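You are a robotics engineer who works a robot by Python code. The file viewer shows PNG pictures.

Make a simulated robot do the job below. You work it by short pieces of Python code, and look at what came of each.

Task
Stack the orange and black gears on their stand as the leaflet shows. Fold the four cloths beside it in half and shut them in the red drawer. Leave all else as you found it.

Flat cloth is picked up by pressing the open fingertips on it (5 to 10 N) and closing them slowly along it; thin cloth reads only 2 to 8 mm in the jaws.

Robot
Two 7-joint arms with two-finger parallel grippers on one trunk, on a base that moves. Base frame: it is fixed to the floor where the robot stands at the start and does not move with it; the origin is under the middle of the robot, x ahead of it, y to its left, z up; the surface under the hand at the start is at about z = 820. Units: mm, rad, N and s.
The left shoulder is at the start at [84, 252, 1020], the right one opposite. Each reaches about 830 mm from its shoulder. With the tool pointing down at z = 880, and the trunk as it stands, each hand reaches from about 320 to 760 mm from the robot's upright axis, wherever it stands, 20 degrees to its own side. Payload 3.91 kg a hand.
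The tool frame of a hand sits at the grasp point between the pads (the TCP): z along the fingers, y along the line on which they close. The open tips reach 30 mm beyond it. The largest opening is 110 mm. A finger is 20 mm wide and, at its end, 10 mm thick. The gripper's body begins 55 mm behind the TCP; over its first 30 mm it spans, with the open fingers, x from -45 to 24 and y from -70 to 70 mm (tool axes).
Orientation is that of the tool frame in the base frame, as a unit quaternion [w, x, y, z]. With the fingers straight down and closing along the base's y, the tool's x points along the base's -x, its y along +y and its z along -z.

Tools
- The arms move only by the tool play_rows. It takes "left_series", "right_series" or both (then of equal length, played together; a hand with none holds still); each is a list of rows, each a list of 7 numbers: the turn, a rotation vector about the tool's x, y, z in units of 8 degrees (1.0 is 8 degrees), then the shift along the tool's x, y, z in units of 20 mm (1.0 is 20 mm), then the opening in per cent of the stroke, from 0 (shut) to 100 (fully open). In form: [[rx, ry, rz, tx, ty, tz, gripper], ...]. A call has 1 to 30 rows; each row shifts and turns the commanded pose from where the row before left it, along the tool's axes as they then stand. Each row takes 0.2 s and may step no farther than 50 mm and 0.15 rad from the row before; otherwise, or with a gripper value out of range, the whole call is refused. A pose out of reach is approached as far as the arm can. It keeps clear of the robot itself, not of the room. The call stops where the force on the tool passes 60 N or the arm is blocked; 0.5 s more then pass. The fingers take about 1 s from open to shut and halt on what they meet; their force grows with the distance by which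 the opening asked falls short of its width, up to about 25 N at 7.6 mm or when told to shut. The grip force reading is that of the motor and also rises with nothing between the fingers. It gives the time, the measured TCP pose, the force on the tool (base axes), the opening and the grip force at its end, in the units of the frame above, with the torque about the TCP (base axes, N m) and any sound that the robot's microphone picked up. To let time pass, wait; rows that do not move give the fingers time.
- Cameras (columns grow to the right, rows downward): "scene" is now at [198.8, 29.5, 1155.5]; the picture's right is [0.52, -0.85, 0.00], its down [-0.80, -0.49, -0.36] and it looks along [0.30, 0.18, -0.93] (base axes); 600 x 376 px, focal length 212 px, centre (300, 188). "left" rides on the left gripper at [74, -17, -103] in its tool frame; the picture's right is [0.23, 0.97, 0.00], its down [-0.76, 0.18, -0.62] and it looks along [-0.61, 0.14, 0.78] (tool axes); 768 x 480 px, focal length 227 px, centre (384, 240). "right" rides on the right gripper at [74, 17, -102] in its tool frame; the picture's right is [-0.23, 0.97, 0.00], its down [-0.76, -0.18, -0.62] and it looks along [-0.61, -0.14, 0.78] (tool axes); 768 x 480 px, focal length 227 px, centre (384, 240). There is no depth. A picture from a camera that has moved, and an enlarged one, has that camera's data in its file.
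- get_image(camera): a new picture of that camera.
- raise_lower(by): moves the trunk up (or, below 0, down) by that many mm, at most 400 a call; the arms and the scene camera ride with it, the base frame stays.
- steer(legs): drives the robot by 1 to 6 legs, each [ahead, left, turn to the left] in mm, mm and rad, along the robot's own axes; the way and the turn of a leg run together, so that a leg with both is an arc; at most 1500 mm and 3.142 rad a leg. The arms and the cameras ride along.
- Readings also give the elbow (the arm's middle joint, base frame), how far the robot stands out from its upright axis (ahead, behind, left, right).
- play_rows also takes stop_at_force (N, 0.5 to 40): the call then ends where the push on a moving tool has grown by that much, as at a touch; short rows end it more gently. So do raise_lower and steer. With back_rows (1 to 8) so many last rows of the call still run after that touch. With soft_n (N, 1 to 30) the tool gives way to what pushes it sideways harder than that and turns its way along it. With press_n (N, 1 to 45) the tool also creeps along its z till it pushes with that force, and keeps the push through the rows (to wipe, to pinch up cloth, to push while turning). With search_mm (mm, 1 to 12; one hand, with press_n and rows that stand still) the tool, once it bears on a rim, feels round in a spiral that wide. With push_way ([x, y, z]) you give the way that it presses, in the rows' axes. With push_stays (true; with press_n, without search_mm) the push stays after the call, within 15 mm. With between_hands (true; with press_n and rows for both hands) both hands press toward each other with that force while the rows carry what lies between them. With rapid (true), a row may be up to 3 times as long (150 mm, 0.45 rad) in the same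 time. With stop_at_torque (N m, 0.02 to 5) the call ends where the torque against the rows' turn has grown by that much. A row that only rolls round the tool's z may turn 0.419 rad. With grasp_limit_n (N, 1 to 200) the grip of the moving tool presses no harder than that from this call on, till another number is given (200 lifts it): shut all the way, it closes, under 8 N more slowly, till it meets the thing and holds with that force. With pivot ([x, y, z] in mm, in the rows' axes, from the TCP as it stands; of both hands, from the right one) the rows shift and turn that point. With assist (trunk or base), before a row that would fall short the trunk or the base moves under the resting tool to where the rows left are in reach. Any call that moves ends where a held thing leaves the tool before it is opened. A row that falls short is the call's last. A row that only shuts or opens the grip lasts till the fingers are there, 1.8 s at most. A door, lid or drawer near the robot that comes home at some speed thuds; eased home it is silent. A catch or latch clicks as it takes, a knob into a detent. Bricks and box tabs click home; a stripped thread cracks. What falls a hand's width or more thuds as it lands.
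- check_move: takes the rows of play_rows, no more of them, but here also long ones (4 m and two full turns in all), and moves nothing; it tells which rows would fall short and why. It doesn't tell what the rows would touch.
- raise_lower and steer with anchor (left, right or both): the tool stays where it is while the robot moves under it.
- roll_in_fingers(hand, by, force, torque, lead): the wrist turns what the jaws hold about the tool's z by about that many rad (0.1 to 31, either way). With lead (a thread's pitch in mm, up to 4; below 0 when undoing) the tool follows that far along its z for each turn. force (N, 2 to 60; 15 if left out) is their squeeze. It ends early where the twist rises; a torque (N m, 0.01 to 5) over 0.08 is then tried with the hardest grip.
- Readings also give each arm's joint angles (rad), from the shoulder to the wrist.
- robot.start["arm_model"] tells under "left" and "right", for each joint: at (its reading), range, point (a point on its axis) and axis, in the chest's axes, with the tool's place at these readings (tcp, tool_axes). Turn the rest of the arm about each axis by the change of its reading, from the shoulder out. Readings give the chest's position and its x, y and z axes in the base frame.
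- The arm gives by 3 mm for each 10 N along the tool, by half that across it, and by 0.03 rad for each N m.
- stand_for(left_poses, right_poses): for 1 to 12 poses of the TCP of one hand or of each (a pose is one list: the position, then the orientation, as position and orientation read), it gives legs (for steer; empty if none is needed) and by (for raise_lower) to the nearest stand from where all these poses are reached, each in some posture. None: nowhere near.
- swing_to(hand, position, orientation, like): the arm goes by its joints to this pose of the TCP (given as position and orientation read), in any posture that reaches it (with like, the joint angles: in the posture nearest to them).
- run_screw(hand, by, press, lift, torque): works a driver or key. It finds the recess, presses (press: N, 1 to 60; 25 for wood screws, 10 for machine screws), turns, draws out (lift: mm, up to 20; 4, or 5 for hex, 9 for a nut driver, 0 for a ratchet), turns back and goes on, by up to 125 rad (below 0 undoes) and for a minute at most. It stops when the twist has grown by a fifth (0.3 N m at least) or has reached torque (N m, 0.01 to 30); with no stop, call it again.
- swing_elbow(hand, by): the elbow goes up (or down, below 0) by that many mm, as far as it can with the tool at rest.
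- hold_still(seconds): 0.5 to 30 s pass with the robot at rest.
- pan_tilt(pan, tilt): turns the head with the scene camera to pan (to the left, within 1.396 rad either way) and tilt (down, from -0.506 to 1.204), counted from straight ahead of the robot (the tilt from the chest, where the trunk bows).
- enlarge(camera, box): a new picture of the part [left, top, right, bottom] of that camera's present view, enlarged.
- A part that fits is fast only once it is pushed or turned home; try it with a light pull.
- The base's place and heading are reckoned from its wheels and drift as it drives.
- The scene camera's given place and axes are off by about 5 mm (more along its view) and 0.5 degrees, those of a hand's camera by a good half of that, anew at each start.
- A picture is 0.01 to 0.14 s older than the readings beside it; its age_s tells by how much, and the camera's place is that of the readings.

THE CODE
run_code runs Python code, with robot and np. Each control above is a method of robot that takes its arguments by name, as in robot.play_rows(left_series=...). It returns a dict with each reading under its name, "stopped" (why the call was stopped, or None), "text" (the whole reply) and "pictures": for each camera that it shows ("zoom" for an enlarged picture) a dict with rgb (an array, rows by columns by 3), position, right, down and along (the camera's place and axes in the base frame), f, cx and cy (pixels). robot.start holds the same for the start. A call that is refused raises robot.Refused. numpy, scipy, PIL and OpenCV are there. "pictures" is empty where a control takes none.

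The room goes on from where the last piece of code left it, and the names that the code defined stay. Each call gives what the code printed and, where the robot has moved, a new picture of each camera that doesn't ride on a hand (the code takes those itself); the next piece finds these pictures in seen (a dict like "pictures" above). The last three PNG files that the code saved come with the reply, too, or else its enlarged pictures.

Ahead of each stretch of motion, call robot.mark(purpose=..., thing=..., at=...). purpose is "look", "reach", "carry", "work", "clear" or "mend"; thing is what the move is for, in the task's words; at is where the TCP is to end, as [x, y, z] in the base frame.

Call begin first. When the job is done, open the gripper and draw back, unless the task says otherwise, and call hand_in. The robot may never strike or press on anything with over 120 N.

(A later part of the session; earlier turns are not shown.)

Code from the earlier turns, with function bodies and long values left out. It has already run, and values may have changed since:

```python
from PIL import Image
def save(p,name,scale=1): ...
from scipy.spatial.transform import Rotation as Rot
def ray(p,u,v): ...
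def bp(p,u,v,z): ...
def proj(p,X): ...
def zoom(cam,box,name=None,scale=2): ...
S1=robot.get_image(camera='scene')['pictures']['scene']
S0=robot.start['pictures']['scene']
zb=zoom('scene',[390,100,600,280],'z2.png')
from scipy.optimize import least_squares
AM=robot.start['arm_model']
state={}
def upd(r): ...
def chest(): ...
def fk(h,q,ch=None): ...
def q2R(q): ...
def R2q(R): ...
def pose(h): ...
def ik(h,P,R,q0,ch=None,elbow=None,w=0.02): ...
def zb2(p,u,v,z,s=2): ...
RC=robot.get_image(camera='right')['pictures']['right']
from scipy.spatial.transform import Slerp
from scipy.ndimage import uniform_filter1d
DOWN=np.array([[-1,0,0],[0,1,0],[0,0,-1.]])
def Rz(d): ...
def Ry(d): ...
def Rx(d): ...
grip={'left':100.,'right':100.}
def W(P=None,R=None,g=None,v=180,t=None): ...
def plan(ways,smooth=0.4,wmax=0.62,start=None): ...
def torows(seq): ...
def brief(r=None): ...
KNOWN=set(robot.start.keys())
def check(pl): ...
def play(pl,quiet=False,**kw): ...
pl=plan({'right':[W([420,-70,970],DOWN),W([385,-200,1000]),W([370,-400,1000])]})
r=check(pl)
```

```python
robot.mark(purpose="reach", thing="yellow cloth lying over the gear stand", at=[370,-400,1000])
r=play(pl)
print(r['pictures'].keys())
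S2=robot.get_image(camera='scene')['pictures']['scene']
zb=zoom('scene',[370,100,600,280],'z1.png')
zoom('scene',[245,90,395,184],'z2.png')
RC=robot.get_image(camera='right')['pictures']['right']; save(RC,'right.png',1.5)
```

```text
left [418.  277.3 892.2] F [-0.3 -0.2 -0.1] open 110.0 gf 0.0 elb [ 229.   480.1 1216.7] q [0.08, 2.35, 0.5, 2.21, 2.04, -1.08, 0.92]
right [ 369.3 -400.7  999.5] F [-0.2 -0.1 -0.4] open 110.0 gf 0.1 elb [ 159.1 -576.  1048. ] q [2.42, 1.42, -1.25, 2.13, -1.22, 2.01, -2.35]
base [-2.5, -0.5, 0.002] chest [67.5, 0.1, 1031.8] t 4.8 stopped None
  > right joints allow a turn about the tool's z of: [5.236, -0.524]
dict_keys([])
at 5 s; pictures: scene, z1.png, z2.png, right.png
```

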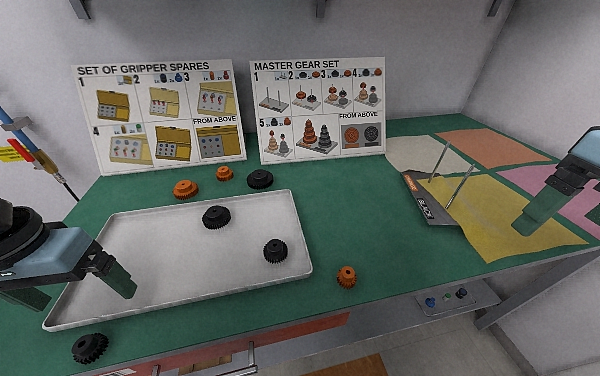

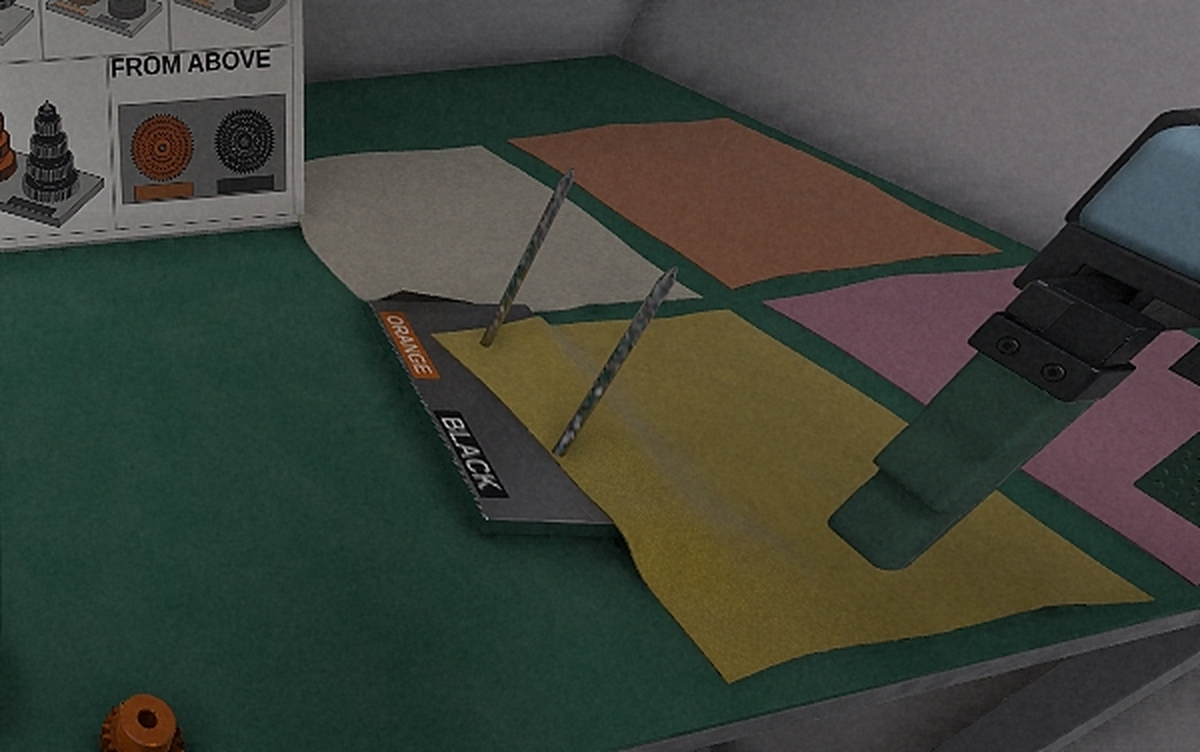

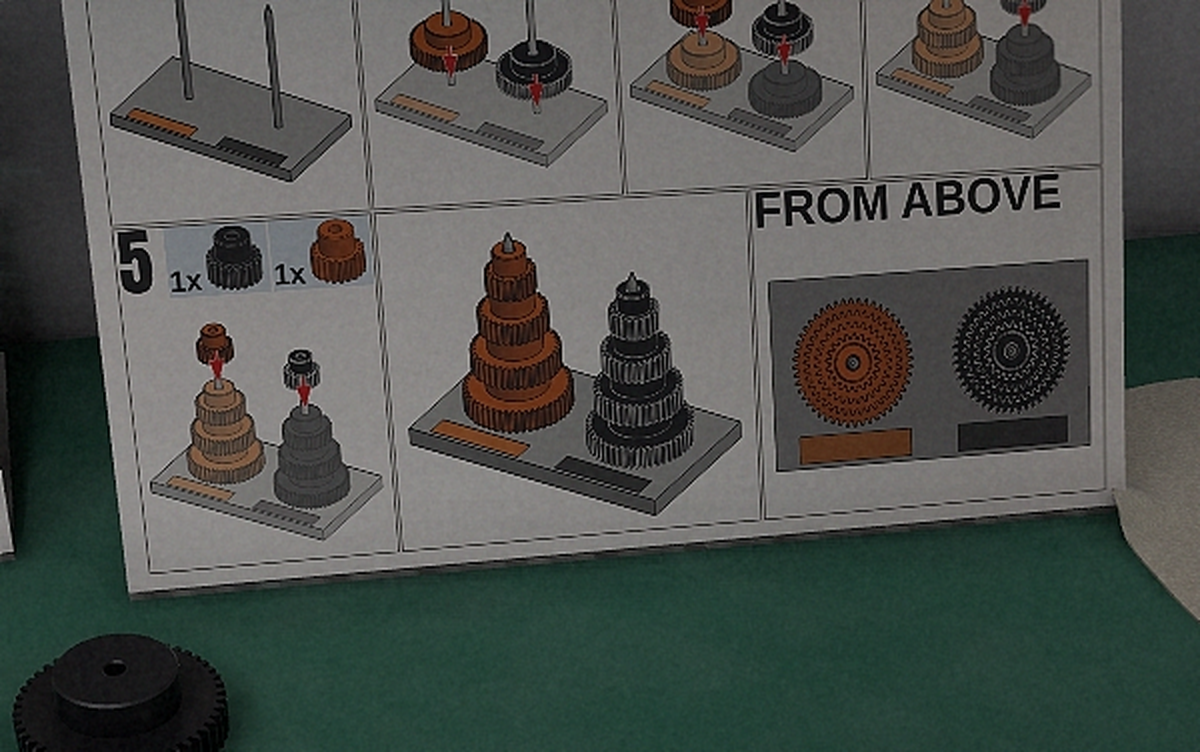

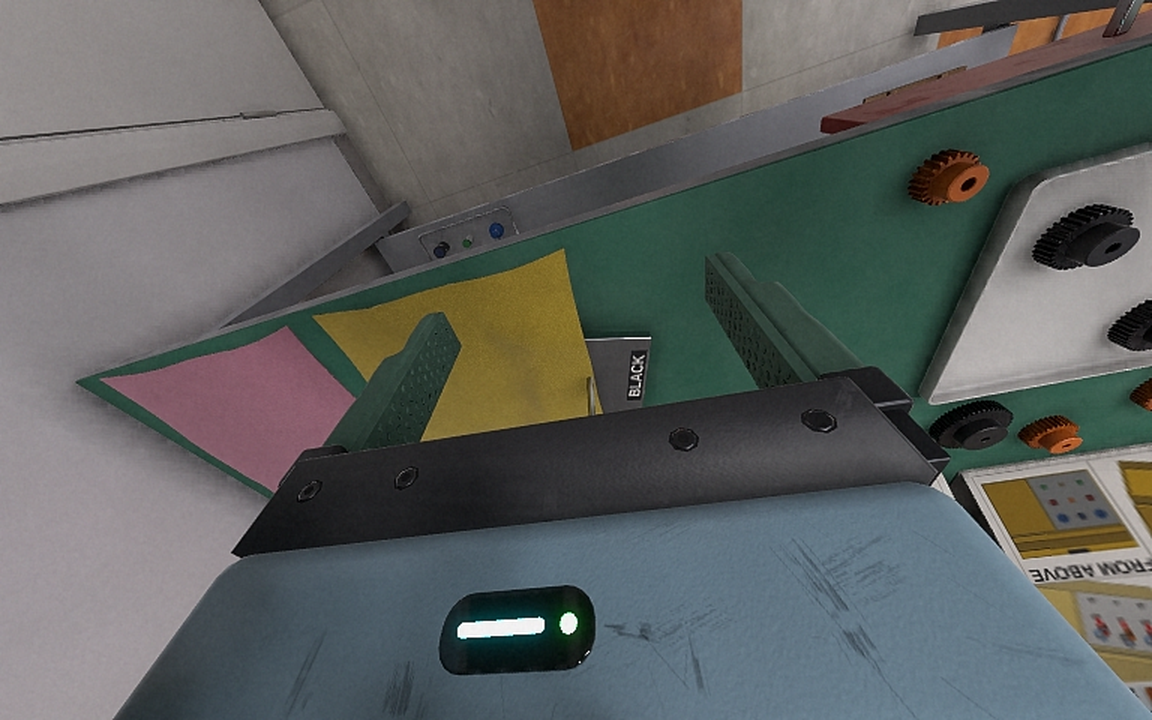

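```python
import cv2
from PIL import ImageDraw
def ortho(ps,x0,x1,y0,y1,z,res=1.0,name='top.png',grid=50,gain=1.0,marks=()):
    # picture: up = +x, left = +y
    xs=np.arange(x1,x0,-res); ys=np.arange(y1,y0,-res)
    X,Y=np.meshgrid(xs,ys,indexing='ij'); Pts=np.stack([X,Y,np.full_like(X,z)],-1)
    out=np.zeros(X.shape+(3,),np.uint8)
    for p in (ps if isinstance(ps,list) else [ps]):
        uv=proj(p,Pts).astype(np.float32)-0.5
        im=cv2.remap(p['rgb'],uv[...,0],uv[...,1],cv2.INTER_CUBIC)
        H,Wd=p['rgb'].shape[:2]; ok=(uv[...,0]>=0)&(uv[...,0]<Wd-1)&(uv[...,1]>=0)&(uv[...,1]<H-1)&(((Pts-p['position'])@p['along'])>0)
        out[ok]=im[ok]
    out=np.clip(out*float(gain),0,255).astype(np.uint8)
    im=Image.fromarray(out); d=ImageDraw.Draw(im,'RGBA')
    if grid:
        for x in np.arange(np.ceil(x0/grid)*grid,x1,grid):
            d.line([(0,(x1-x)/res),(im.width,(x1-x)/res)],fill=(255,255,255,60)); d.text((2,(x1-x)/res),str(int(x)),fill=(255,255,0,255))
        for y in np.arange(np.ceil(y0/grid)*grid,y1,grid):
            d.line([((y1-y)/res,0),((y1-y)/res,im.height)],fill=(255,255,255,60)); d.text(((y1-y)/res+2,2),str(int(y)),fill=(0,255,255,255))
    for m in marks:
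        u,v=(y1-m[1])/res,(x1-m[0])/res; d.line([(u-5,v),(u+5,v)],fill=(255,0,0,255)); d.line([(u,v-5),(u,v+5)],fill=(255,0,0,255))
    if name: im.save(name)
    return out
def tri(obs):
    A=np.zeros((3,3)); b=np.zeros(3); rs=[]
    for p,u,v in obs:
        o,d=ray(p,u,v); M=np.eye(3)-np.outer(d,d); A+=M; b+=M@o; rs.append((o,M))
    X=np.linalg.solve(A,b); return X,[round(float(np.linalg.norm(M@(X-o))),1) for o,M in rs]
print('yellow NL',tri([(zb,730/2,684/2),(RC,564/1.5,249/1.5)]))
print('yellow NR',tri([(zb,1155/2,600/2),(RC,313/1.5,316/1.5)]))
print('plate corner',tri([(zb,484/2,519/2),(RC,651/1.5,337/1.5)]))
print('black pin foot',tri([(zb,558/2,455/2),(RC,591/1.5,378/1.5)]))
ortho([S2,zb],340,1000,-980,-280,821,res=0.7,gain=1.5)
z1=zoom('scene',[395,135,485,235],'z1.png')
z2=zoom('right',[330,200,460,290],'z2.png',1.5)
```

```text
yellow NL (array([ 403.8, -419.5,  801.3]), [2.3, 2.3])
yellow NR (array([ 418.2, -698.1,  789.5]), [2.7, 2.7])
plate corner (array([ 507.9, -353.7,  813.1]), [1.4, 1.4])
black pin foot (array([ 545.5, -424.6,  815.8]), [0.5, 0.5])
at 5 s; pictures: top.png, z1.png, z2.png
```

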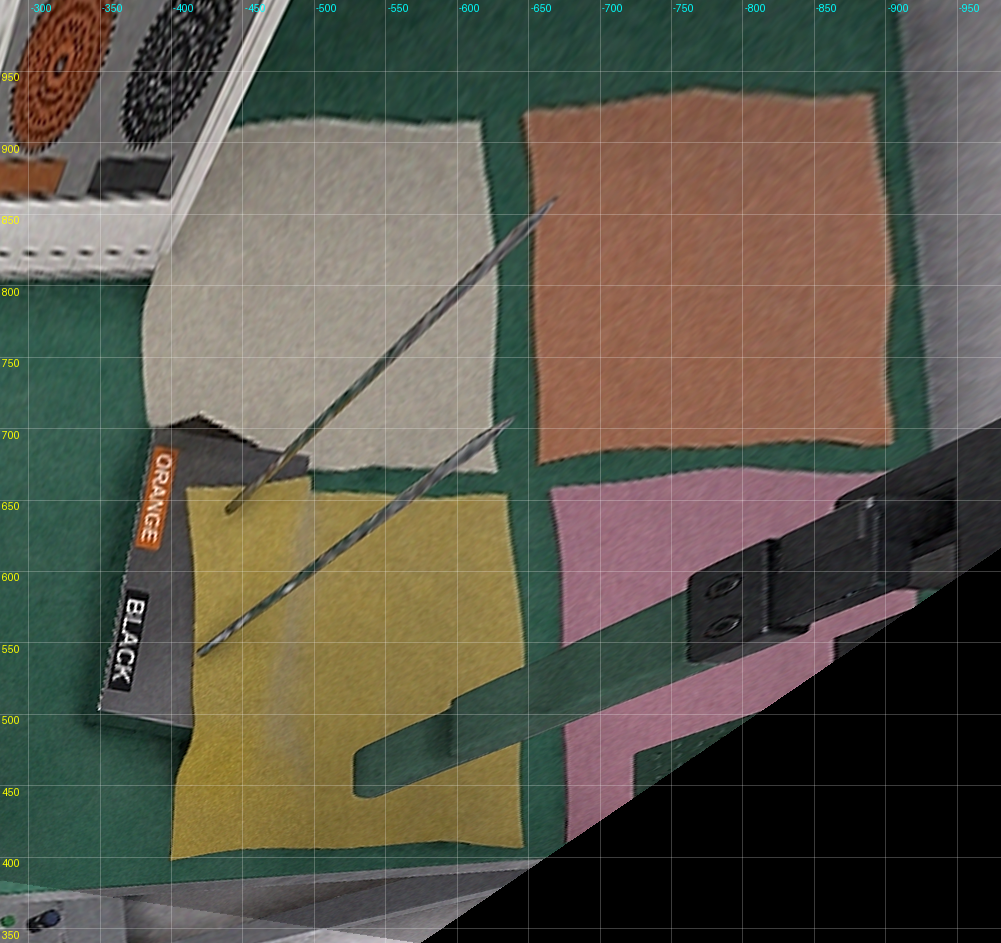

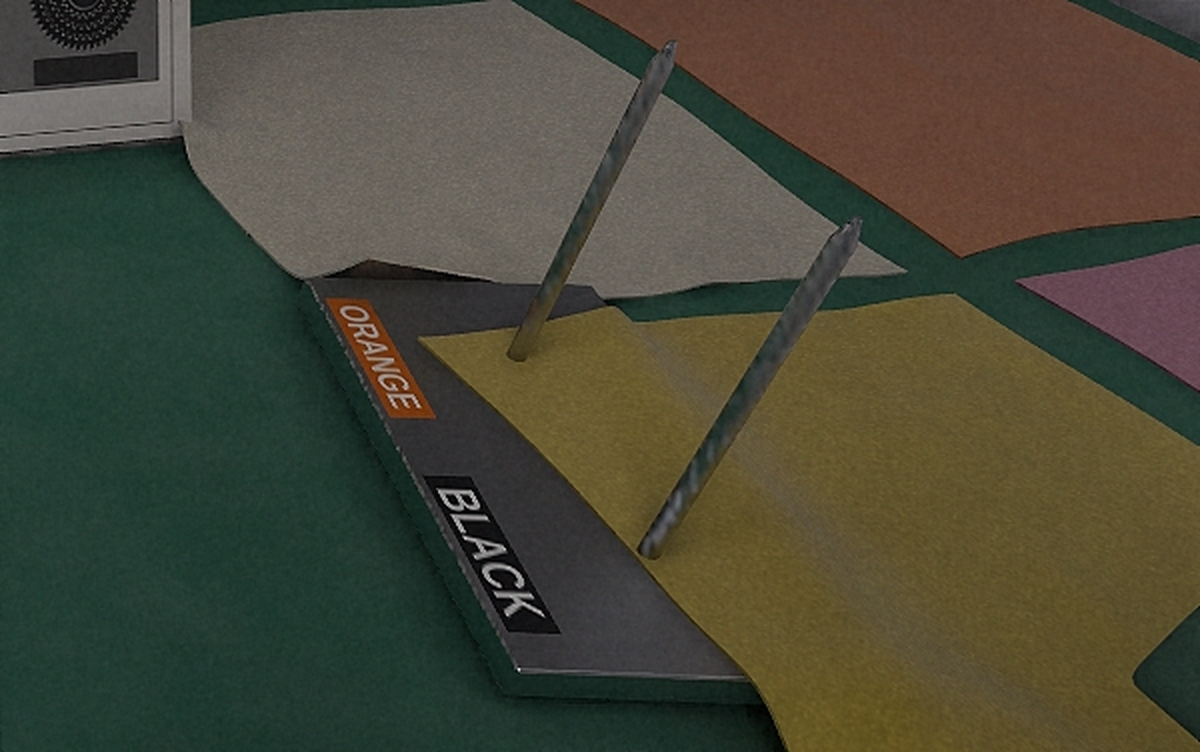

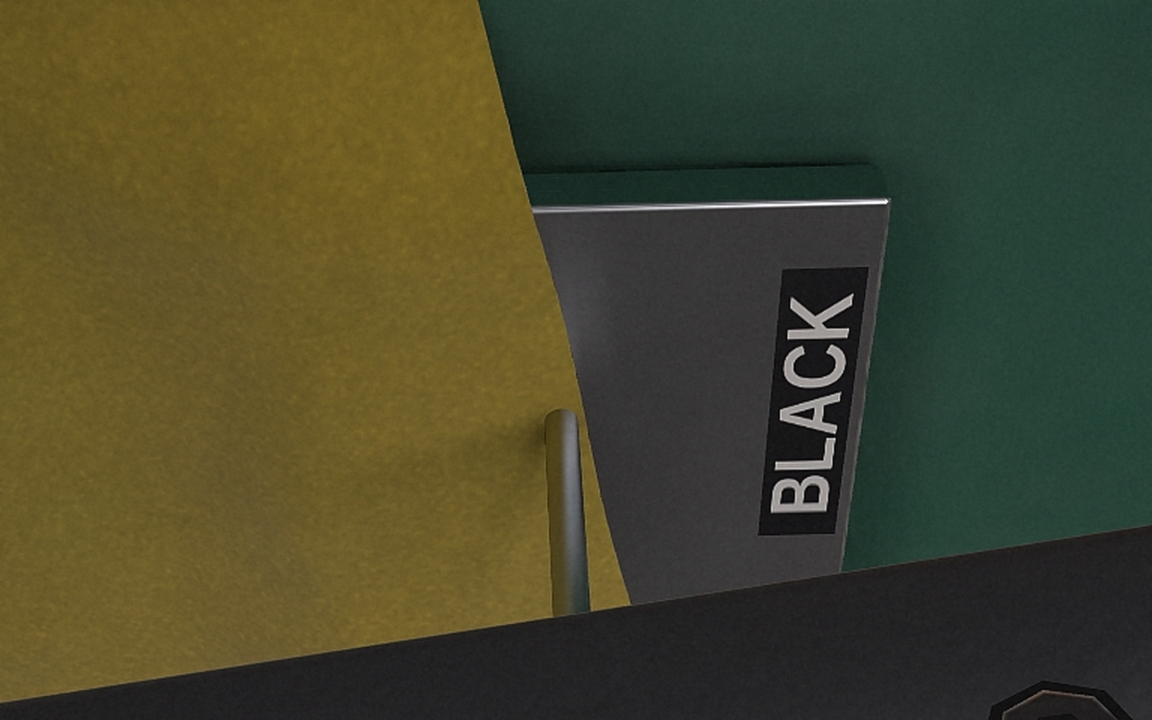

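```python
def tile(cam,u,v,hw,size=300):
    Wd,H=(600,376) if cam=='scene' else (768,480)
    hx=hw*Wd/H
    l=int(round(np.clip(u-hx,0,Wd-2*hx))); t=int(round(np.clip(v-hw,0,H-2*hw)))
    p=robot.enlarge(camera=cam,box=[l,t,int(l+2*hx),int(t+2*hw)])['pictures']['zoom']
    f0=212.0 if cam=='scene' else 227.4; k=p['f']/f0
    uu=p['cx']+(u-Wd/2)*k; vv=p['cy']+(v-H/2)*k
    return crop(p,uu,vv,hw*k,size)
def crop(p,uu,vv,h,size=300):
    s=size/(2*h); M=np.array([[s,0,-(uu-h)*s+0.5*s-0.5],[0,s,-(vv-h)*s+0.5*s-0.5]])
    q=dict(p); q['rgb']=cv2.warpAffine(p['rgb'],M,(size,size),flags=cv2.INTER_CUBIC)
    q['f']=p['f']*s; q['cx']=(p['cx']-(uu-h))*s; q['cy']=(p['cy']-(vv-h))*s
    return q
def montage(ts,name,cols=4,gamma=0.65):
    size=ts[0]['rgb'].shape[0]; rows=int(np.ceil(len(ts)/cols)); im=np.zeros((rows*size,cols*size,3),np.uint8); out=[]
    for i,t in enumerate(ts):
        x,y=(i%cols)*size,(i//cols)*size; im[y:y+size,x:x+size]=(255*(t['rgb']/255.)**gamma).astype(np.uint8)
        q=dict(t); q['cx']=t['cx']+x; q['cy']=t['cy']+y; out.append(q)
    Image.fromarray(im).save(name); return out
ts=[tile('scene',*a) for a in [(87,346,22),(348,274,20),(275,245,20),(260,174,20),(224,170,20),(183,184,20),(214,212,20),(429,224,20),(487,263,20),(588,243,20),(496,172,20),(460,195,38)]]
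M1=montage(ts,'m1.png')
ts=[tile('right',*a) for a in [(643,122,30),(738,165,30),(658,291,30),(710,291,30),(434,225,30),(376,166,30),(209,210,30),(192,217,30)]]+[tile('left',*a) for a in [(383,95,45),(682,107,30),(470,280,30)]]+[crop(S0,234,121,22)]
M2=montage(ts,'m2.png')
ts=[crop(S0,*a) for a in [(151,98,15),(456,205,15),(430,46,15),(391,21,15),(343,21,15),(359,67,15),(222,48,15),(272,24,15)]]
M3=montage(ts,'m3.png')
```

```text
at 5 s; pictures: m1.png, m2.png, m3.png
```

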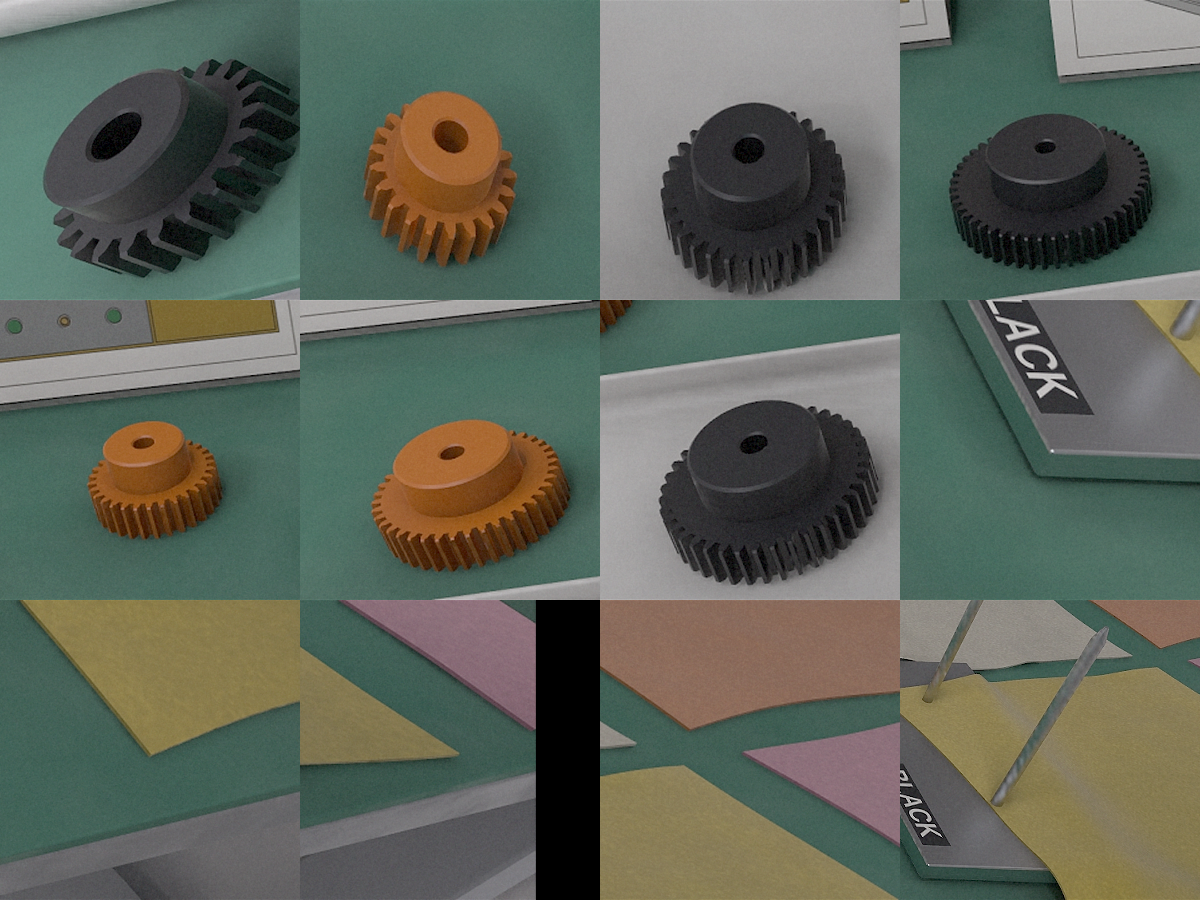

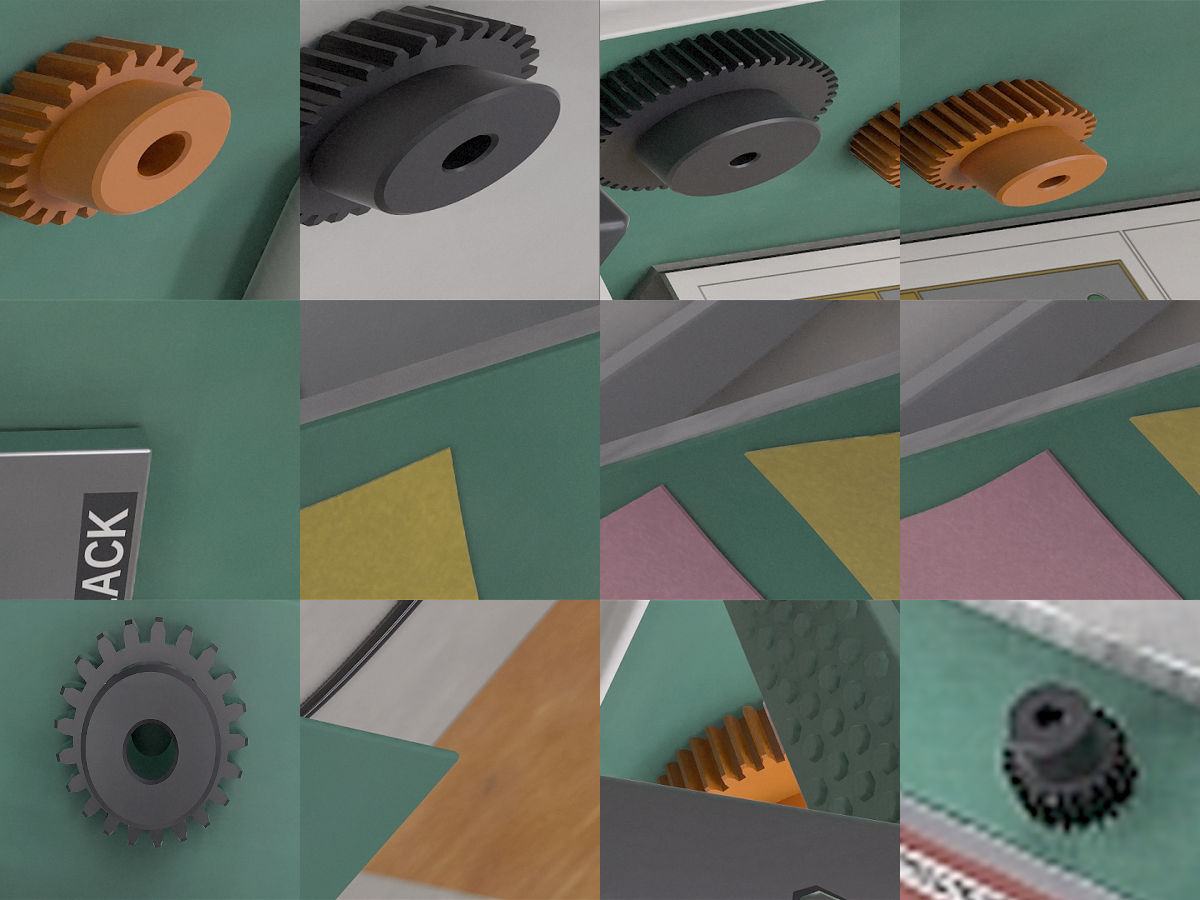

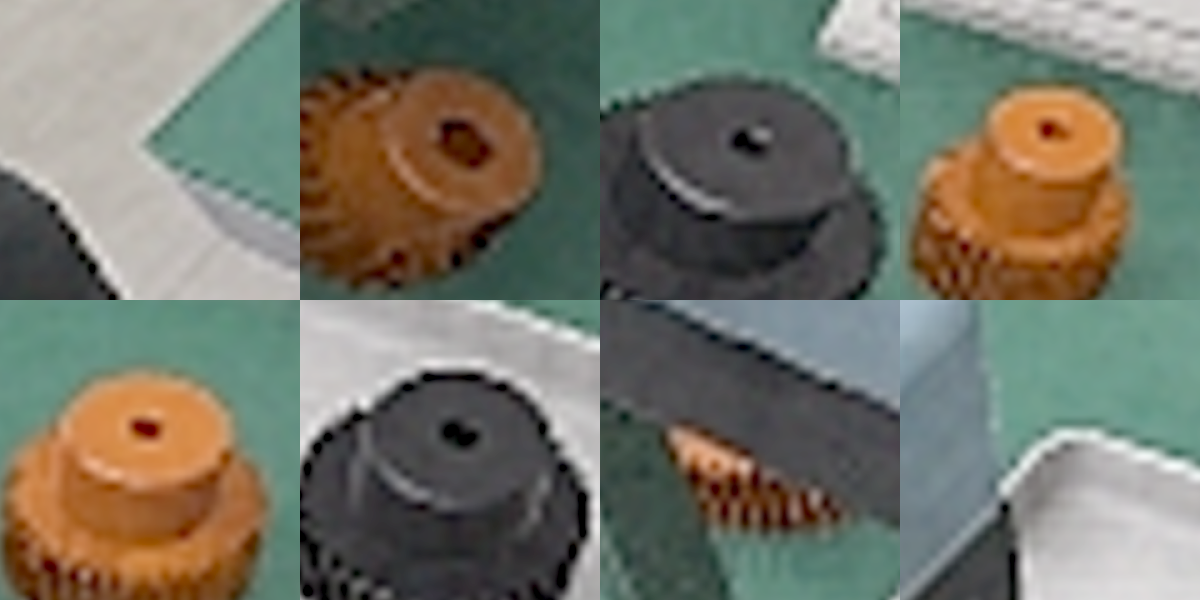

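```python
RC0=dict(position=np.array([355.9,-33.7,975.8]),right=np.array([0.2242,0.9745,-0.0038]),down=np.array([0.7661,-0.1738,0.6187]),along=np.array([0.6023,-0.1416,-0.7856]),f=227.4*1.5,cx=576.,cy=360.)
OBS=[ # name, cam, picture, u, v, sigma in base px
('b4','scene',M1[0],116,135),('o4','scene',M1[1],450,136),('b3','scene',M1[2],748,148),('b1','scene',M1[3],1045,147),
('o3','scene',M1[4],144,443),('o2','scene',M1[5],453,453),('b2','scene',M1[6],754,444),('pc','scene',M1[7],1052,452),
('yNL','scene',M1[8],150,754),('yNR','scene',M1[9],459,753),
('o4','right',M2[0],164,154),('b3','right',M2[1],469,153),('b1','right',M2[2],745,160),('o3','right',M2[3],1053,182),
('pc','right',M2[4],150,451),('yNL','right',M2[5],451,448),('yNR','right',M2[6],745,454),
('b4','left',M2[8],151,751),('tc','left',M2[9],460,755),('b4','scene',M2[11],1049,716),
('tc','scene',M3[0],143,148),('o4','scene',M3[1],463,143),('b1','scene',M3[2],750,141),('o3','scene',M3[3],1053,130),('o2','scene',M3[4],146,429),('b2','scene',M3[5],461,434),
('o4','right',RC0,367.5,305.5),('b3','right',RC0,672.5,386.5),('pc','right',RC0,185,463)]
CAL={c:np.zeros(6) for c in('scene','left','right')}
def fix(p,cam,cal=None):
    c=(cal or CAL)[cam]; A=np.array([p['right'],p['down'],p['along']],float).T
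    A2=A@Rot.from_rotvec(np.radians(c[3:])).as_matrix(); q=dict(p)
    q['position']=np.array(p['position'])+A@c[:3]; q['right'],q['down'],q['along']=A2.T
    return q
names=sorted(set(o[0] for o in OBS))
def unpack(x):
    cal={c:x[6*i:6*i+6] for i,c in enumerate(('scene','left','right'))}
    zt,hg=x[18:20]; P={n:x[20+3*i:23+3*i] for i,n in enumerate(names)}; return cal,zt,hg,P
def res(x):
    cal,zt,hg,P=unpack(x); e=[]
    for n,c,p,u,v in OBS:
        q=fix(p,c,cal); o,d=ray(q,u,v); w=P[n]-o; e+=list(np.cross(d,w)/(0.5+0.0015*np.linalg.norm(w)))
    e+=list(cal['scene']/[4,4,6,.4,.4,.4])+list(cal['left']/[3,3,3,.3,.3,.3])+list(cal['right']/[3,3,3,.3,.3,.3])
    for n in names:
        if n in('b1','b4','o2','o3','o4'): e.append((P[n][2]-zt-hg)/0.5)
        if n in('b2','b3'): e.append((P[n][2]-zt-hg-2)/1.5)
        if n in('yNL','yNR'): e.append((P[n][2]-zt-2)/1)
        if n=='tc': e.append((P[n][2]-zt)/0.5)
    return np.array(e)
x0=np.concatenate([np.zeros(18),[810,35]]+[bp([o for o in OBS if o[0]==n][0][2],*[o for o in OBS if o[0]==n][0][3:5],825) for n in names])
s=least_squares(res,x0); cal,zt,hg,PT=unpack(s.x); cov=np.linalg.inv(s.jac.T@s.jac)
np.set_printoptions(precision=2,suppress=True)
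print(s.cost,cal,zt,hg,np.sqrt(np.diag(cov))[18:20]); 
for n in names: print(n,PT[n])
print([(o[0],o[1],round(float(np.linalg.norm(s.fun[3*i:3*i+3])),1)) for i,o in enumerate(OBS)])
```

```text
8.554447942067725 {'scene': array([ 7.12, -3.6 , -3.88,  0.15,  0.1 ,  0.01]), 'left': array([-3.43,  1.36,  2.13, -0.06, -0.12, -0.06]), 'right': array([ 4.36,  1.81, -0.51, -0.36,  0.11,  0.17])} 819.1552314445399 31.305536215943363 [2.96 2.69]
b1 [724.21  19.61 850.42]
b2 [591.26 119.49 852.56]
b3 [481.06  -8.9  853.5 ]
b4 [362.6  259.94 850.43]
o2 [704.5  215.86 850.46]
o3 [761.55 121.95 850.4 ]
o4 [ 407.98 -131.6   850.47]
pc [ 499.57 -351.44  831.99]
tc [325.27 458.43 819.16]
yNL [ 398.93 -412.77  821.14]
yNR [ 407.83 -664.51  821.14]
[('b4', 'scene', 0.5), ('o4', 'scene', 1.0), ('b3', 'scene', 0.4), ('b1', 'scene', 0.5), ('o3', 'scene', 0.3), ('o2', 'scene', 0.2), ('b2', 'scene', 0.3), ('pc', 'scene', 0.7), ('yNL', 'scene', 0.5), ('yNR', 'scene', 0.4), ('o4', 'right', 0.3), ('b3', 'right', 0.7), ('b1', 'right', 0.3), ('o3', 'right', 0.4), ('pc', 'right', 0.2), ('yNL', 'right', 0.3), ('yNR', 'right', 0.3), ('b4', 'left', 0.2), ('tc', 'left', 0.2), ('b4', 'scene', 0.4), ('tc', 'scene', 0.2), ('o4', 'scene', 0.8), ('b1', 'scene', 0.3), ('o3', 'scene', 0.2), ('o2', 'scene', 0.2), ('b2', 'scene', 0.3), ('o4', 'right', 0.1), ('b3', 'right', 0.5), ('pc', 'right', 0.5)]
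at 5 s; pictures: none, as the robot has not moved
```

```python
CAL={k:v.copy() for k,v in cal.items()}
np.set_printoptions(precision=1,suppress=True)
def look(cam): return fix(robot.get_image(camera=cam)['pictures'][cam],cam)
def zoomf(cam,box,name=None,scale=2): return fix(zoom(cam,box,name,scale),cam)
F=lambda p:fix(p,'scene')
z1f=F(z1)
for n,foot,tip in [('orange',(516,357),(674,40)),('black',(649,553),(859,216))]:
    f=bp(z1f,foot[0]/2,foot[1]/2,834); o,d=ray(z1f,tip[0]/2,tip[1]/2)
    t=((f-o)[:2]@d[:2])/(d[:2]@d[:2]); print(n,f,o+t*d)
for uv in [(311,280),(592,287),(519,669)]: print('plate',bp(z1f,uv[0]/2,uv[1]/2,832))
# gear sizes
for n,i,a,b in [('b4',0,(44,180),(187,85)),('o4',1,(400,135),(501,138)),('b3',2,(692,152),(803,148)),('b1',3,(986,152),(1105,146)),('o3',4,(103,447),(184,441)),('o2',5,(393,461),(513,445)),('b2',6,(689,458),(819,435))]:
    print(n,'hub',np.linalg.norm(bp(F(M1[i]),*a,851)-bp(F(M1[i]),*b,851)).round(1))
for n,i,a,b in [('o4',1,(366,166),(516,178)),('b3',2,(661,196),(846,178)),('b1',3,(948,185),(1153,176)),('o3',4,(88,478),(221,472)),('o2',5,(372,505),(570,470)),('b2',6,(658,500),(877,466))]:
    print(n,'outer',np.linalg.norm(bp(F(M1[i]),*a,836)-bp(F(M1[i]),*b,836)).round(1))
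print('bore',np.linalg.norm(bp(F(M1[1]),433,135,851)-bp(F(M1[1]),467,138,851)), 'pin',np.linalg.norm(bp(z1f,638/2,553/2,834)-bp(z1f,661/2,555/2,834)))
ortho([F(S0),F(S2),F(zb)],250,1100,-1000,500,821,res=1.1,gain=1.5,grid=100)
print('o1 edge',bp(fix(M2[10],'left'),700,770,836),bp(fix(M2[10],'left'),750,715,822),bp(fix(M2[10],'left'),668,783,822),bp(F(M3[6]),780,530,820))
```

```text
orange [ 634.9 -440.5  834. ] [ 635.  -440.4  961.8]
black [ 536.3 -421.3  834. ] [ 536.8 -420.9  961.7]
plate [ 693.7 -392.9  832. ]
plate [ 673. -499.  832.]
plate [ 500.  -352.8  832. ]
b4 hub 22.5
o4 hub 23.2
b3 hub 28.5
b1 hub 43.5
o3 hub 29.9
o2 hub 38.9
b2 hub 37.3
o4 outer 35.1
b3 outer 48.4
b1 outer 76.3
o3 outer 50.4
o2 outer 64.7
b2 outer 64.2
bore 7.750782536568269 pin 6.922047617313345
o1 edge [507.7 377.3 836. ] [502.7 390.8 822. ] [527.8 382.9 822. ] [500.  402.1 820. ]
at 5 s; pictures: top.png
```

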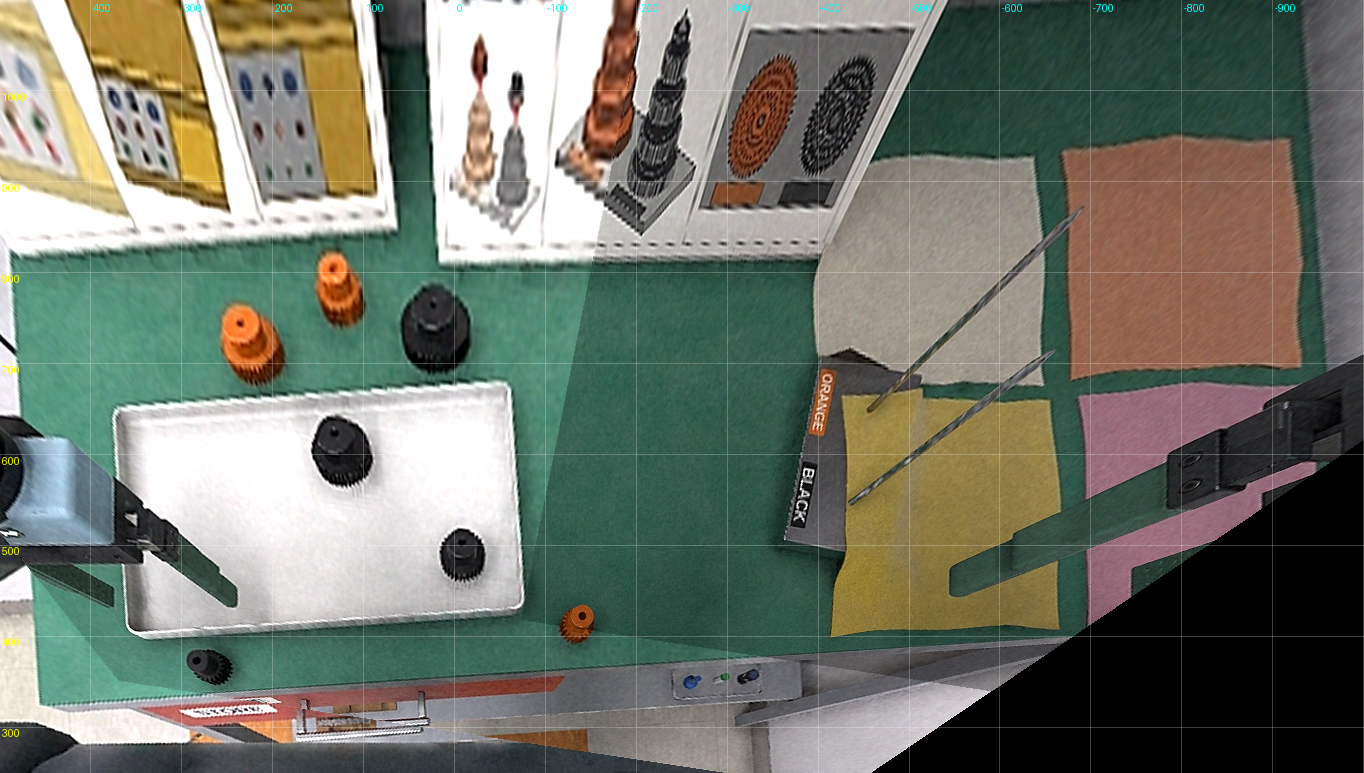

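```python
RCf=fix(RC,'right')
for n,uv in dict(wall1=(0,143),wall2=(330,110),wall3=(255,0),wall4=(380,200),foot=(403,203),foot2=(410,213),top1=(400,0),top2=(700,0),top3=(900,0),lfoot=(918,18)).items(): print(n,bp(RCf,uv[0]/1.5,uv[1]/1.5,0))
print(state['stands out'])
zoom('right',[0,0,420,262],'z1.png',1.5)
zoom('right',[400,0,768,230],'z2.png',1.5)
zoom('scene',[360,226,600,376],'z3.png',2)
```

```text
wall1 [   60.8 -1931.5     0. ]
wall2 [  200.1 -1009.8     0. ]
wall3 [  -11.2 -1040.9     0. ]
wall4 [  424.5 -1008.8     0. ]
foot [ 447.8 -946.2    0. ]
foot2 [ 478.7 -940.7    0. ]
top1 [  61.7 -725.2    0. ]
top2 [213.4 -68.8   0. ]
top3 [315.  371.1   0. ]
lfoot [356.4 422.    0. ]
[470.0, 320.0, 560.0, 650.0]
at 5 s; pictures: z1.png, z2.png, z3.png
```

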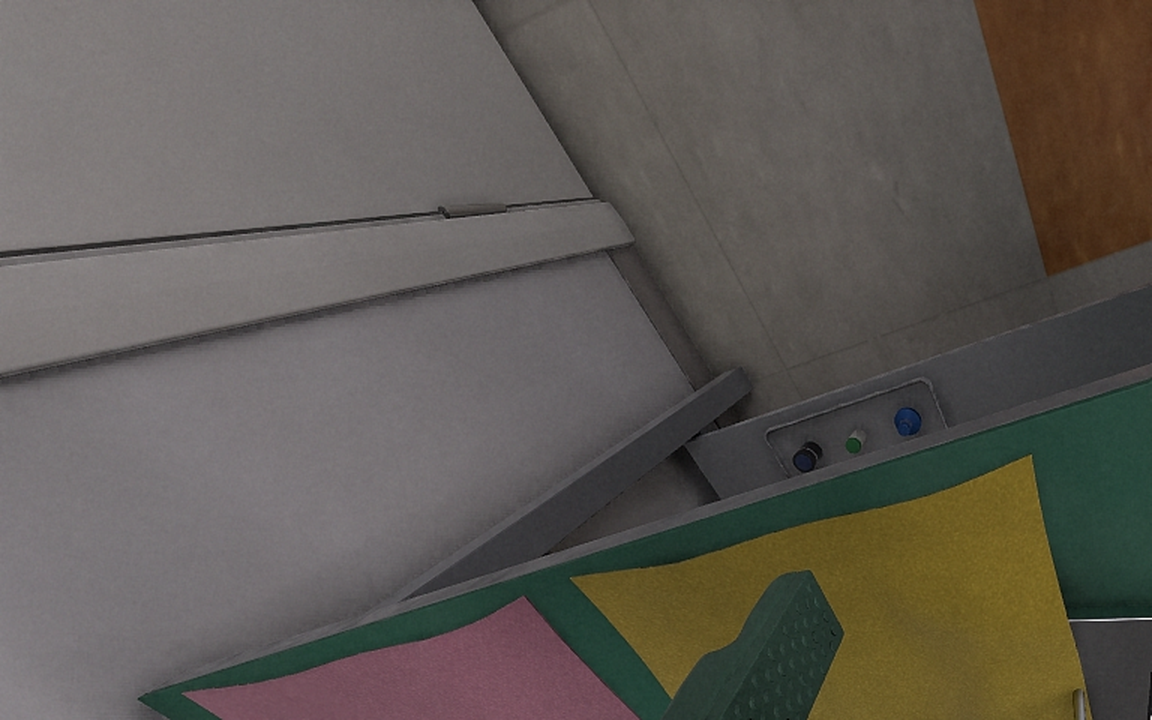

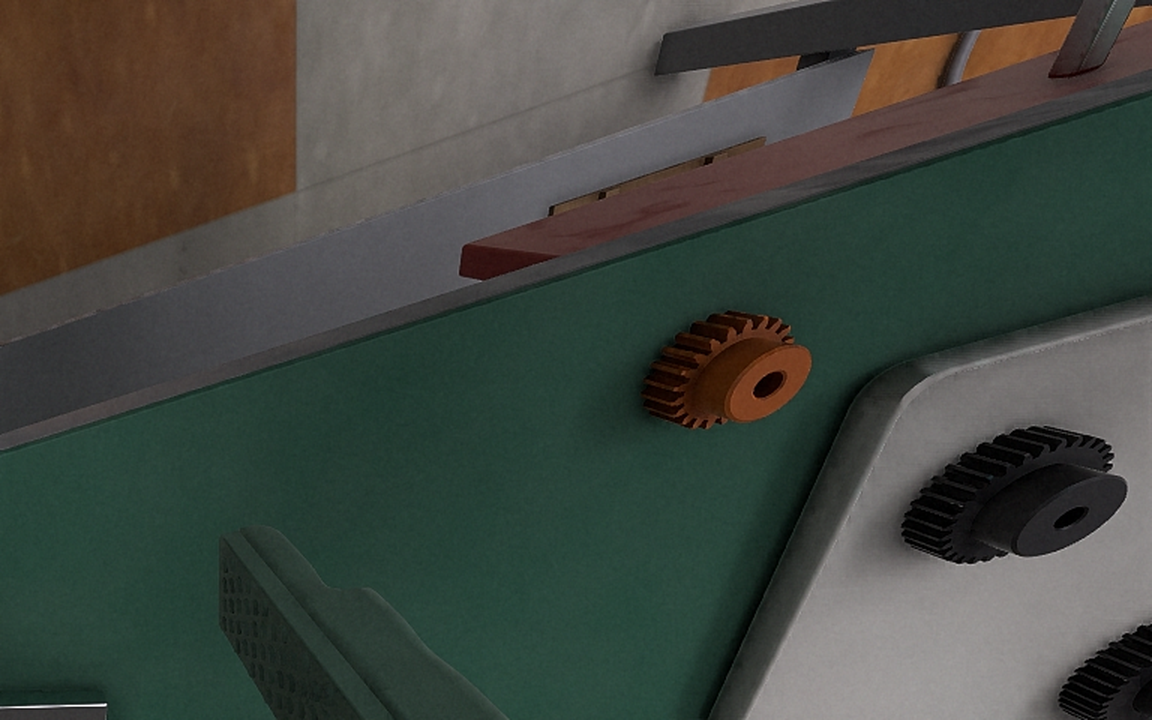

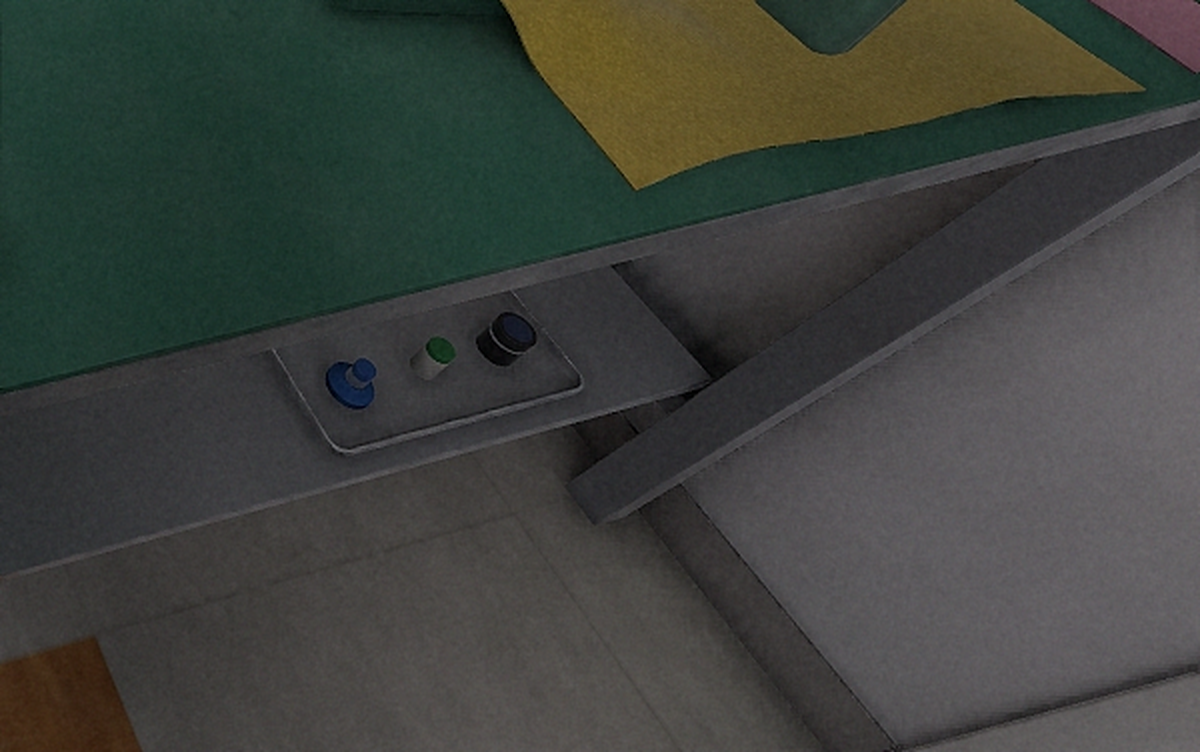

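```python
zr=fix(robot.enlarge(camera='right',box=[0,0,420,262])['pictures']['zoom'],'right'); zs=zoomf('scene',[360,226,600,376])
print('shelf corner',tri([(zr,688/1.5,441/1.5),(zs,710/2,380/2)]))
print('door frame foot',bp(zr,634/1.5,240/1.5,0),bp(zr,606/1.5,202/1.5,0))
def chest_at(x,y,psi,ch=None):
    c,C=ch if ch else chest(); bx,by,bh=state['robot x, y, heading']
    Rr=Rz(psi-np.degrees(bh)); return Rr@(c-[bx,by,0])+[x,y,0],Rr@C
def toolR(camdir,tilt=0):
    """tool x (camera side) toward azimuth camdir; tilt>0: fingers lean toward camdir, camera on top"""
    return Rz(camdir)@Ry(-tilt)@np.diag([1.,-1,-1])
ch=chest_at(40,-330,-22)
qL=state['left_joint angles']; qR=state['right_joint angles']
np.set_printoptions(precision=2,suppress=True)
for h,q,P in [('left',qL,[627,-539,850]),('left',qL,[627,-539,1000]),('left',qL,[627,-650,860]),('right',qR,[443,-539,850]),('right',qR,[443,-539,1000]),('right',qR,[443,-650,860])]:
    qq,e,pts=ik(h,np.array(P),DOWN,q,ch); print(h,P,round(e,1),qq,pts[3].round(),np.linalg.norm(pts[5]-pts[1]).round())
G=dict(o1=(535,412),b1=(724,20),o2=(704,216),b2=(591,119),o3=(762,122),b3=(481,-9),o4=(408,-132),b4=(363,260),po=(635,-440),pb=(536,-421))
for psi in(-22,-5):
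  ch=chest_at(40,-330,psi); sh=fk('left',qL,ch)[2][1]; print(psi,sh)
  for n,xy in G.items():
    az=np.degrees(np.arctan2(xy[1]-sh[1],xy[0]-sh[0])); a=-101 if n[0]=='p' else az-65
    R=toolR(a,25); P=np.array([*xy,843 if n[0]!='p' else 995])-24*R[:,2]
    qq,e,pts=ik('left',P,R,qL,ch); print(n,round(a),round(e,1),qq,pts[3].round(),np.linalg.norm(pts[5]-pts[1]).round())
```

```text
shelf corner (array([ 483.7, -939.1,  236.9]), [1.8, 1.8])
door frame foot [ 250.6 -996.7    0. ] [  201.9 -1006.9     0. ]
left [627, -539, 850] 154.1 [-0.95  2.55  1.57  1.7   1.55 -1.22  1.5 ] [ 547.  -88. 1025.] 467.0
left [627, -539, 1000] 168.0 [-0.66  2.55  1.57  1.66  1.8  -1.31  1.47] [ 535.  -84. 1107.] 477.0
left [627, -650, 860] 271.2 [-0.97  2.55  1.57  1.74  1.5  -0.98  1.55] [ 547.  -88. 1019.] 460.0
right [443, -539, 850] 0.0 [ 2.15  0.38 -1.48  1.9  -1.57  1.65 -2.01] [ 287. -804. 1015.] 422.0
right [443, -539, 1000] 0.0 [ 2.44  0.34 -1.37  1.76 -1.26  1.8  -2.05] [ 282. -790. 1111.] 454.0
right [443, -650, 860] 0.0 [ 2.16  0.64 -1.46  1.9  -1.55  1.67 -2.27] [ 223. -865. 1019.] 422.0
-22 [ 215.19 -128.53 1020.43]
o1 -6 0.0 [ 0.44  2.06 -1.56  0.96  0.67  1.06 -1.59] [ 351.  149. 1148.] 596.0
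b1 -49 0.0 [ 0.31  2.17 -0.35  1.55  2.72 -0.72  2.13] [ 394.  101. 1185.] 499.0
o2 -30 0.0 [ 0.5   2.04 -0.7   1.18  2.83 -0.88  2.02] [ 364.  141. 1150.] 566.0
b2 -32 0.0 [ 0.83  2.35 -1.05  1.91  2.84 -0.52  2.06] [ 280.  121. 1233.] 420.0
o3 -40 0.0 [ 0.22  1.92 -0.11  1.15  2.46 -0.98  2.21] [ 397.  136. 1113.] 570.0
b3 -41 0.0 [ 1.01  2.55 -1.09  2.48  2.45 -0.31  2.37] [ 211.   99. 1265.] 267.0
o4 -66 89.0 [ 0.78  2.49 -0.75  2.49  2.84 -0.53  1.87] [ 277.   83. 1272.] 262.0
b4 4 0.0 [ 0.55  2.55 -1.86  2.04  1.06  0.75 -2.23] [ 299.   65. 1280.] 387.0
po -101 0.0 [-0.48  2.55  1.32  1.45  2.2  -1.29  2.56] [ 518.  -76. 1151.] 519.0
pb -101 0.0 [-0.04  2.55  0.89  1.87  2.49 -0.96  2.6 ] [ 453.  -45. 1239.] 429.0
-5 [ 148.63  -86.11 1020.43]
o1 -13 0.0 [ 0.4   1.87 -0.37  0.94  2.55 -1.05  2.12] [ 222.  230. 1100.] 598.0
b1 -55 0.0 [-0.33  2.38  0.4   1.26  2.68 -0.87  2.12] [ 384.  115. 1147.] 553.0
o2 -36 0.0 [-0.38  2.15  0.41  0.92  2.62 -1.04  2.09] [ 347.  169. 1104.] 600.0
b2 -40 0.0 [ 0.28  2.28 -0.28  1.75  2.75 -0.61  2.13] [ 266.  163. 1210.] 457.0
o3 -46 0.0 [-0.57  2.35  0.58  0.77  2.69 -1.1   2.03] [ 404.  117. 1092.] 615.0
b3 -52 0.0 [ 0.46  2.49 -0.38  2.31  2.84 -0.33  2.03] [ 232.  118. 1271.] 314.0
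o4 -75 22.1 [ 0.34  2.55 -0.04  2.49  2.75 -0.33  2.06] [ 265.   92. 1278.] 262.0
b4 -7 0.0 [-0.32  0.82  1.43  2.07  1.47 -1.66  2.87] [ 12. 191. 893.] 378.0
po -101 160.9 [-0.7   2.55  1.57  1.69  2.01 -0.97  2.58] [ 444.   50. 1098.] 469.0
pb -101 102.8 [-0.62  2.55  1.57  1.87  2.05 -1.03  2.75] [ 437.   51. 1120.] 430.0
at 5 s; pictures: 054_zoom.png, 055_zoom.png
```

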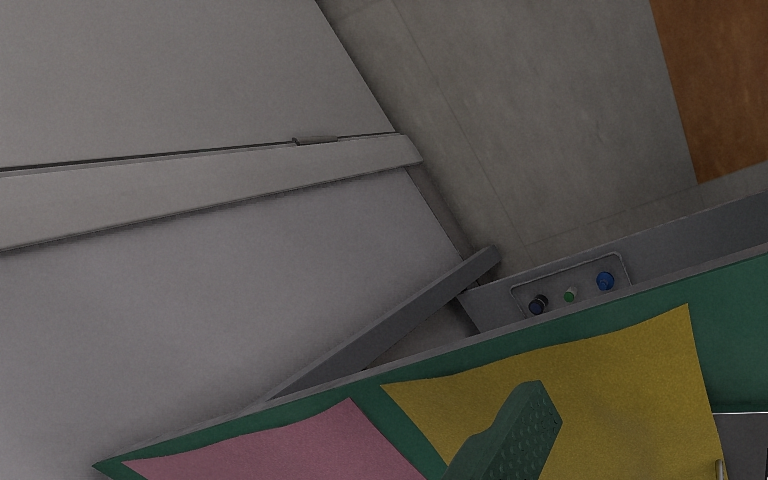

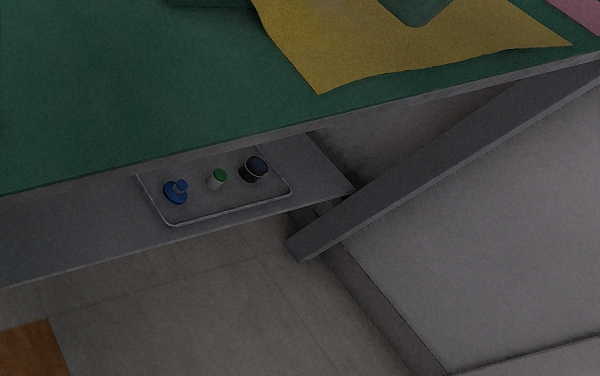

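```python
rng=np.random.default_rng(0)
def sols(h,P,R,ch=None,n=40,elbow=None):
    rg=np.array(AM[h]['range']); out=[]
    for i in range(n):
        q,e,pts=ik(h,np.array(P,float),R,rng.uniform(rg[:,0],rg[:,1]),ch,elbow=elbow,w=0.002)
        if e<1 and not any(np.abs(q-o[0]).max()<0.3 for o in out): out.append((q,pts[3]))
    return out
ch=chest_at(40,-330,-22)
for q,e in sols('left',[627,-539,850],DOWN,ch,elbow=np.array([500,-150,1200])): print(q,e.round())
print()
R=toolR(-101,25)
for q,e in sols('left',np.array([635,-440,995])-24*R[:,2],R,ch,elbow=np.array([500,-100,1200])): print(q,e.round())
print()
for q,e in sols('left',[560,150,1020],Rz(22)@DOWN,None,elbow=np.array([300,400,1200])): print(q,e.round())
pl=plan({'left':[W([430,270,980],DOWN),W([560,150,1020],Rz(22)@DOWN),W([622,26,1000]),W([622,26,850])]})
check(pl);
```

```text
[ 2.55 -0.   -2.24  1.07  2.25 -1.23  1.21] [ 500. -271. 1123.]
[ 2.55 -0.   -2.24  1.07 -0.89  1.23 -1.94] [ 500. -270. 1123.]

[-0.47  2.55  1.32  1.45 -0.94  1.28 -0.58] [ 518.  -76. 1152.]
[ 2.87  0.52 -2.16  1.45  2.47 -1.14  2.41] [ 493.  -87. 1201.]
[-0.47  2.55  1.32  1.45  2.2  -1.29  2.56] [ 518.  -76. 1151.]
[ 2.87  0.52 -2.16  1.45 -0.67  1.14 -0.73] [ 493.  -87. 1201.]

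[ 2.84  0.43 -2.02  1.43  2.18 -1.54  1.24] [ 339.  366. 1203.]
[ 2.84  0.43 -2.02  1.43 -0.96  1.54 -1.9 ] [ 339.  366. 1203.]
18 rows; left hand would fall short: row 8, 9, 10, 11, 12, 13 (row 8: joint 2 at its end (1 is at the shoulder); short by 5.0 mm and 0.0 rad; another posture of the arm reaches the last pose; with assist the robot looks for a place from which the rows are in reach)
at 5 s; pictures: scene
```

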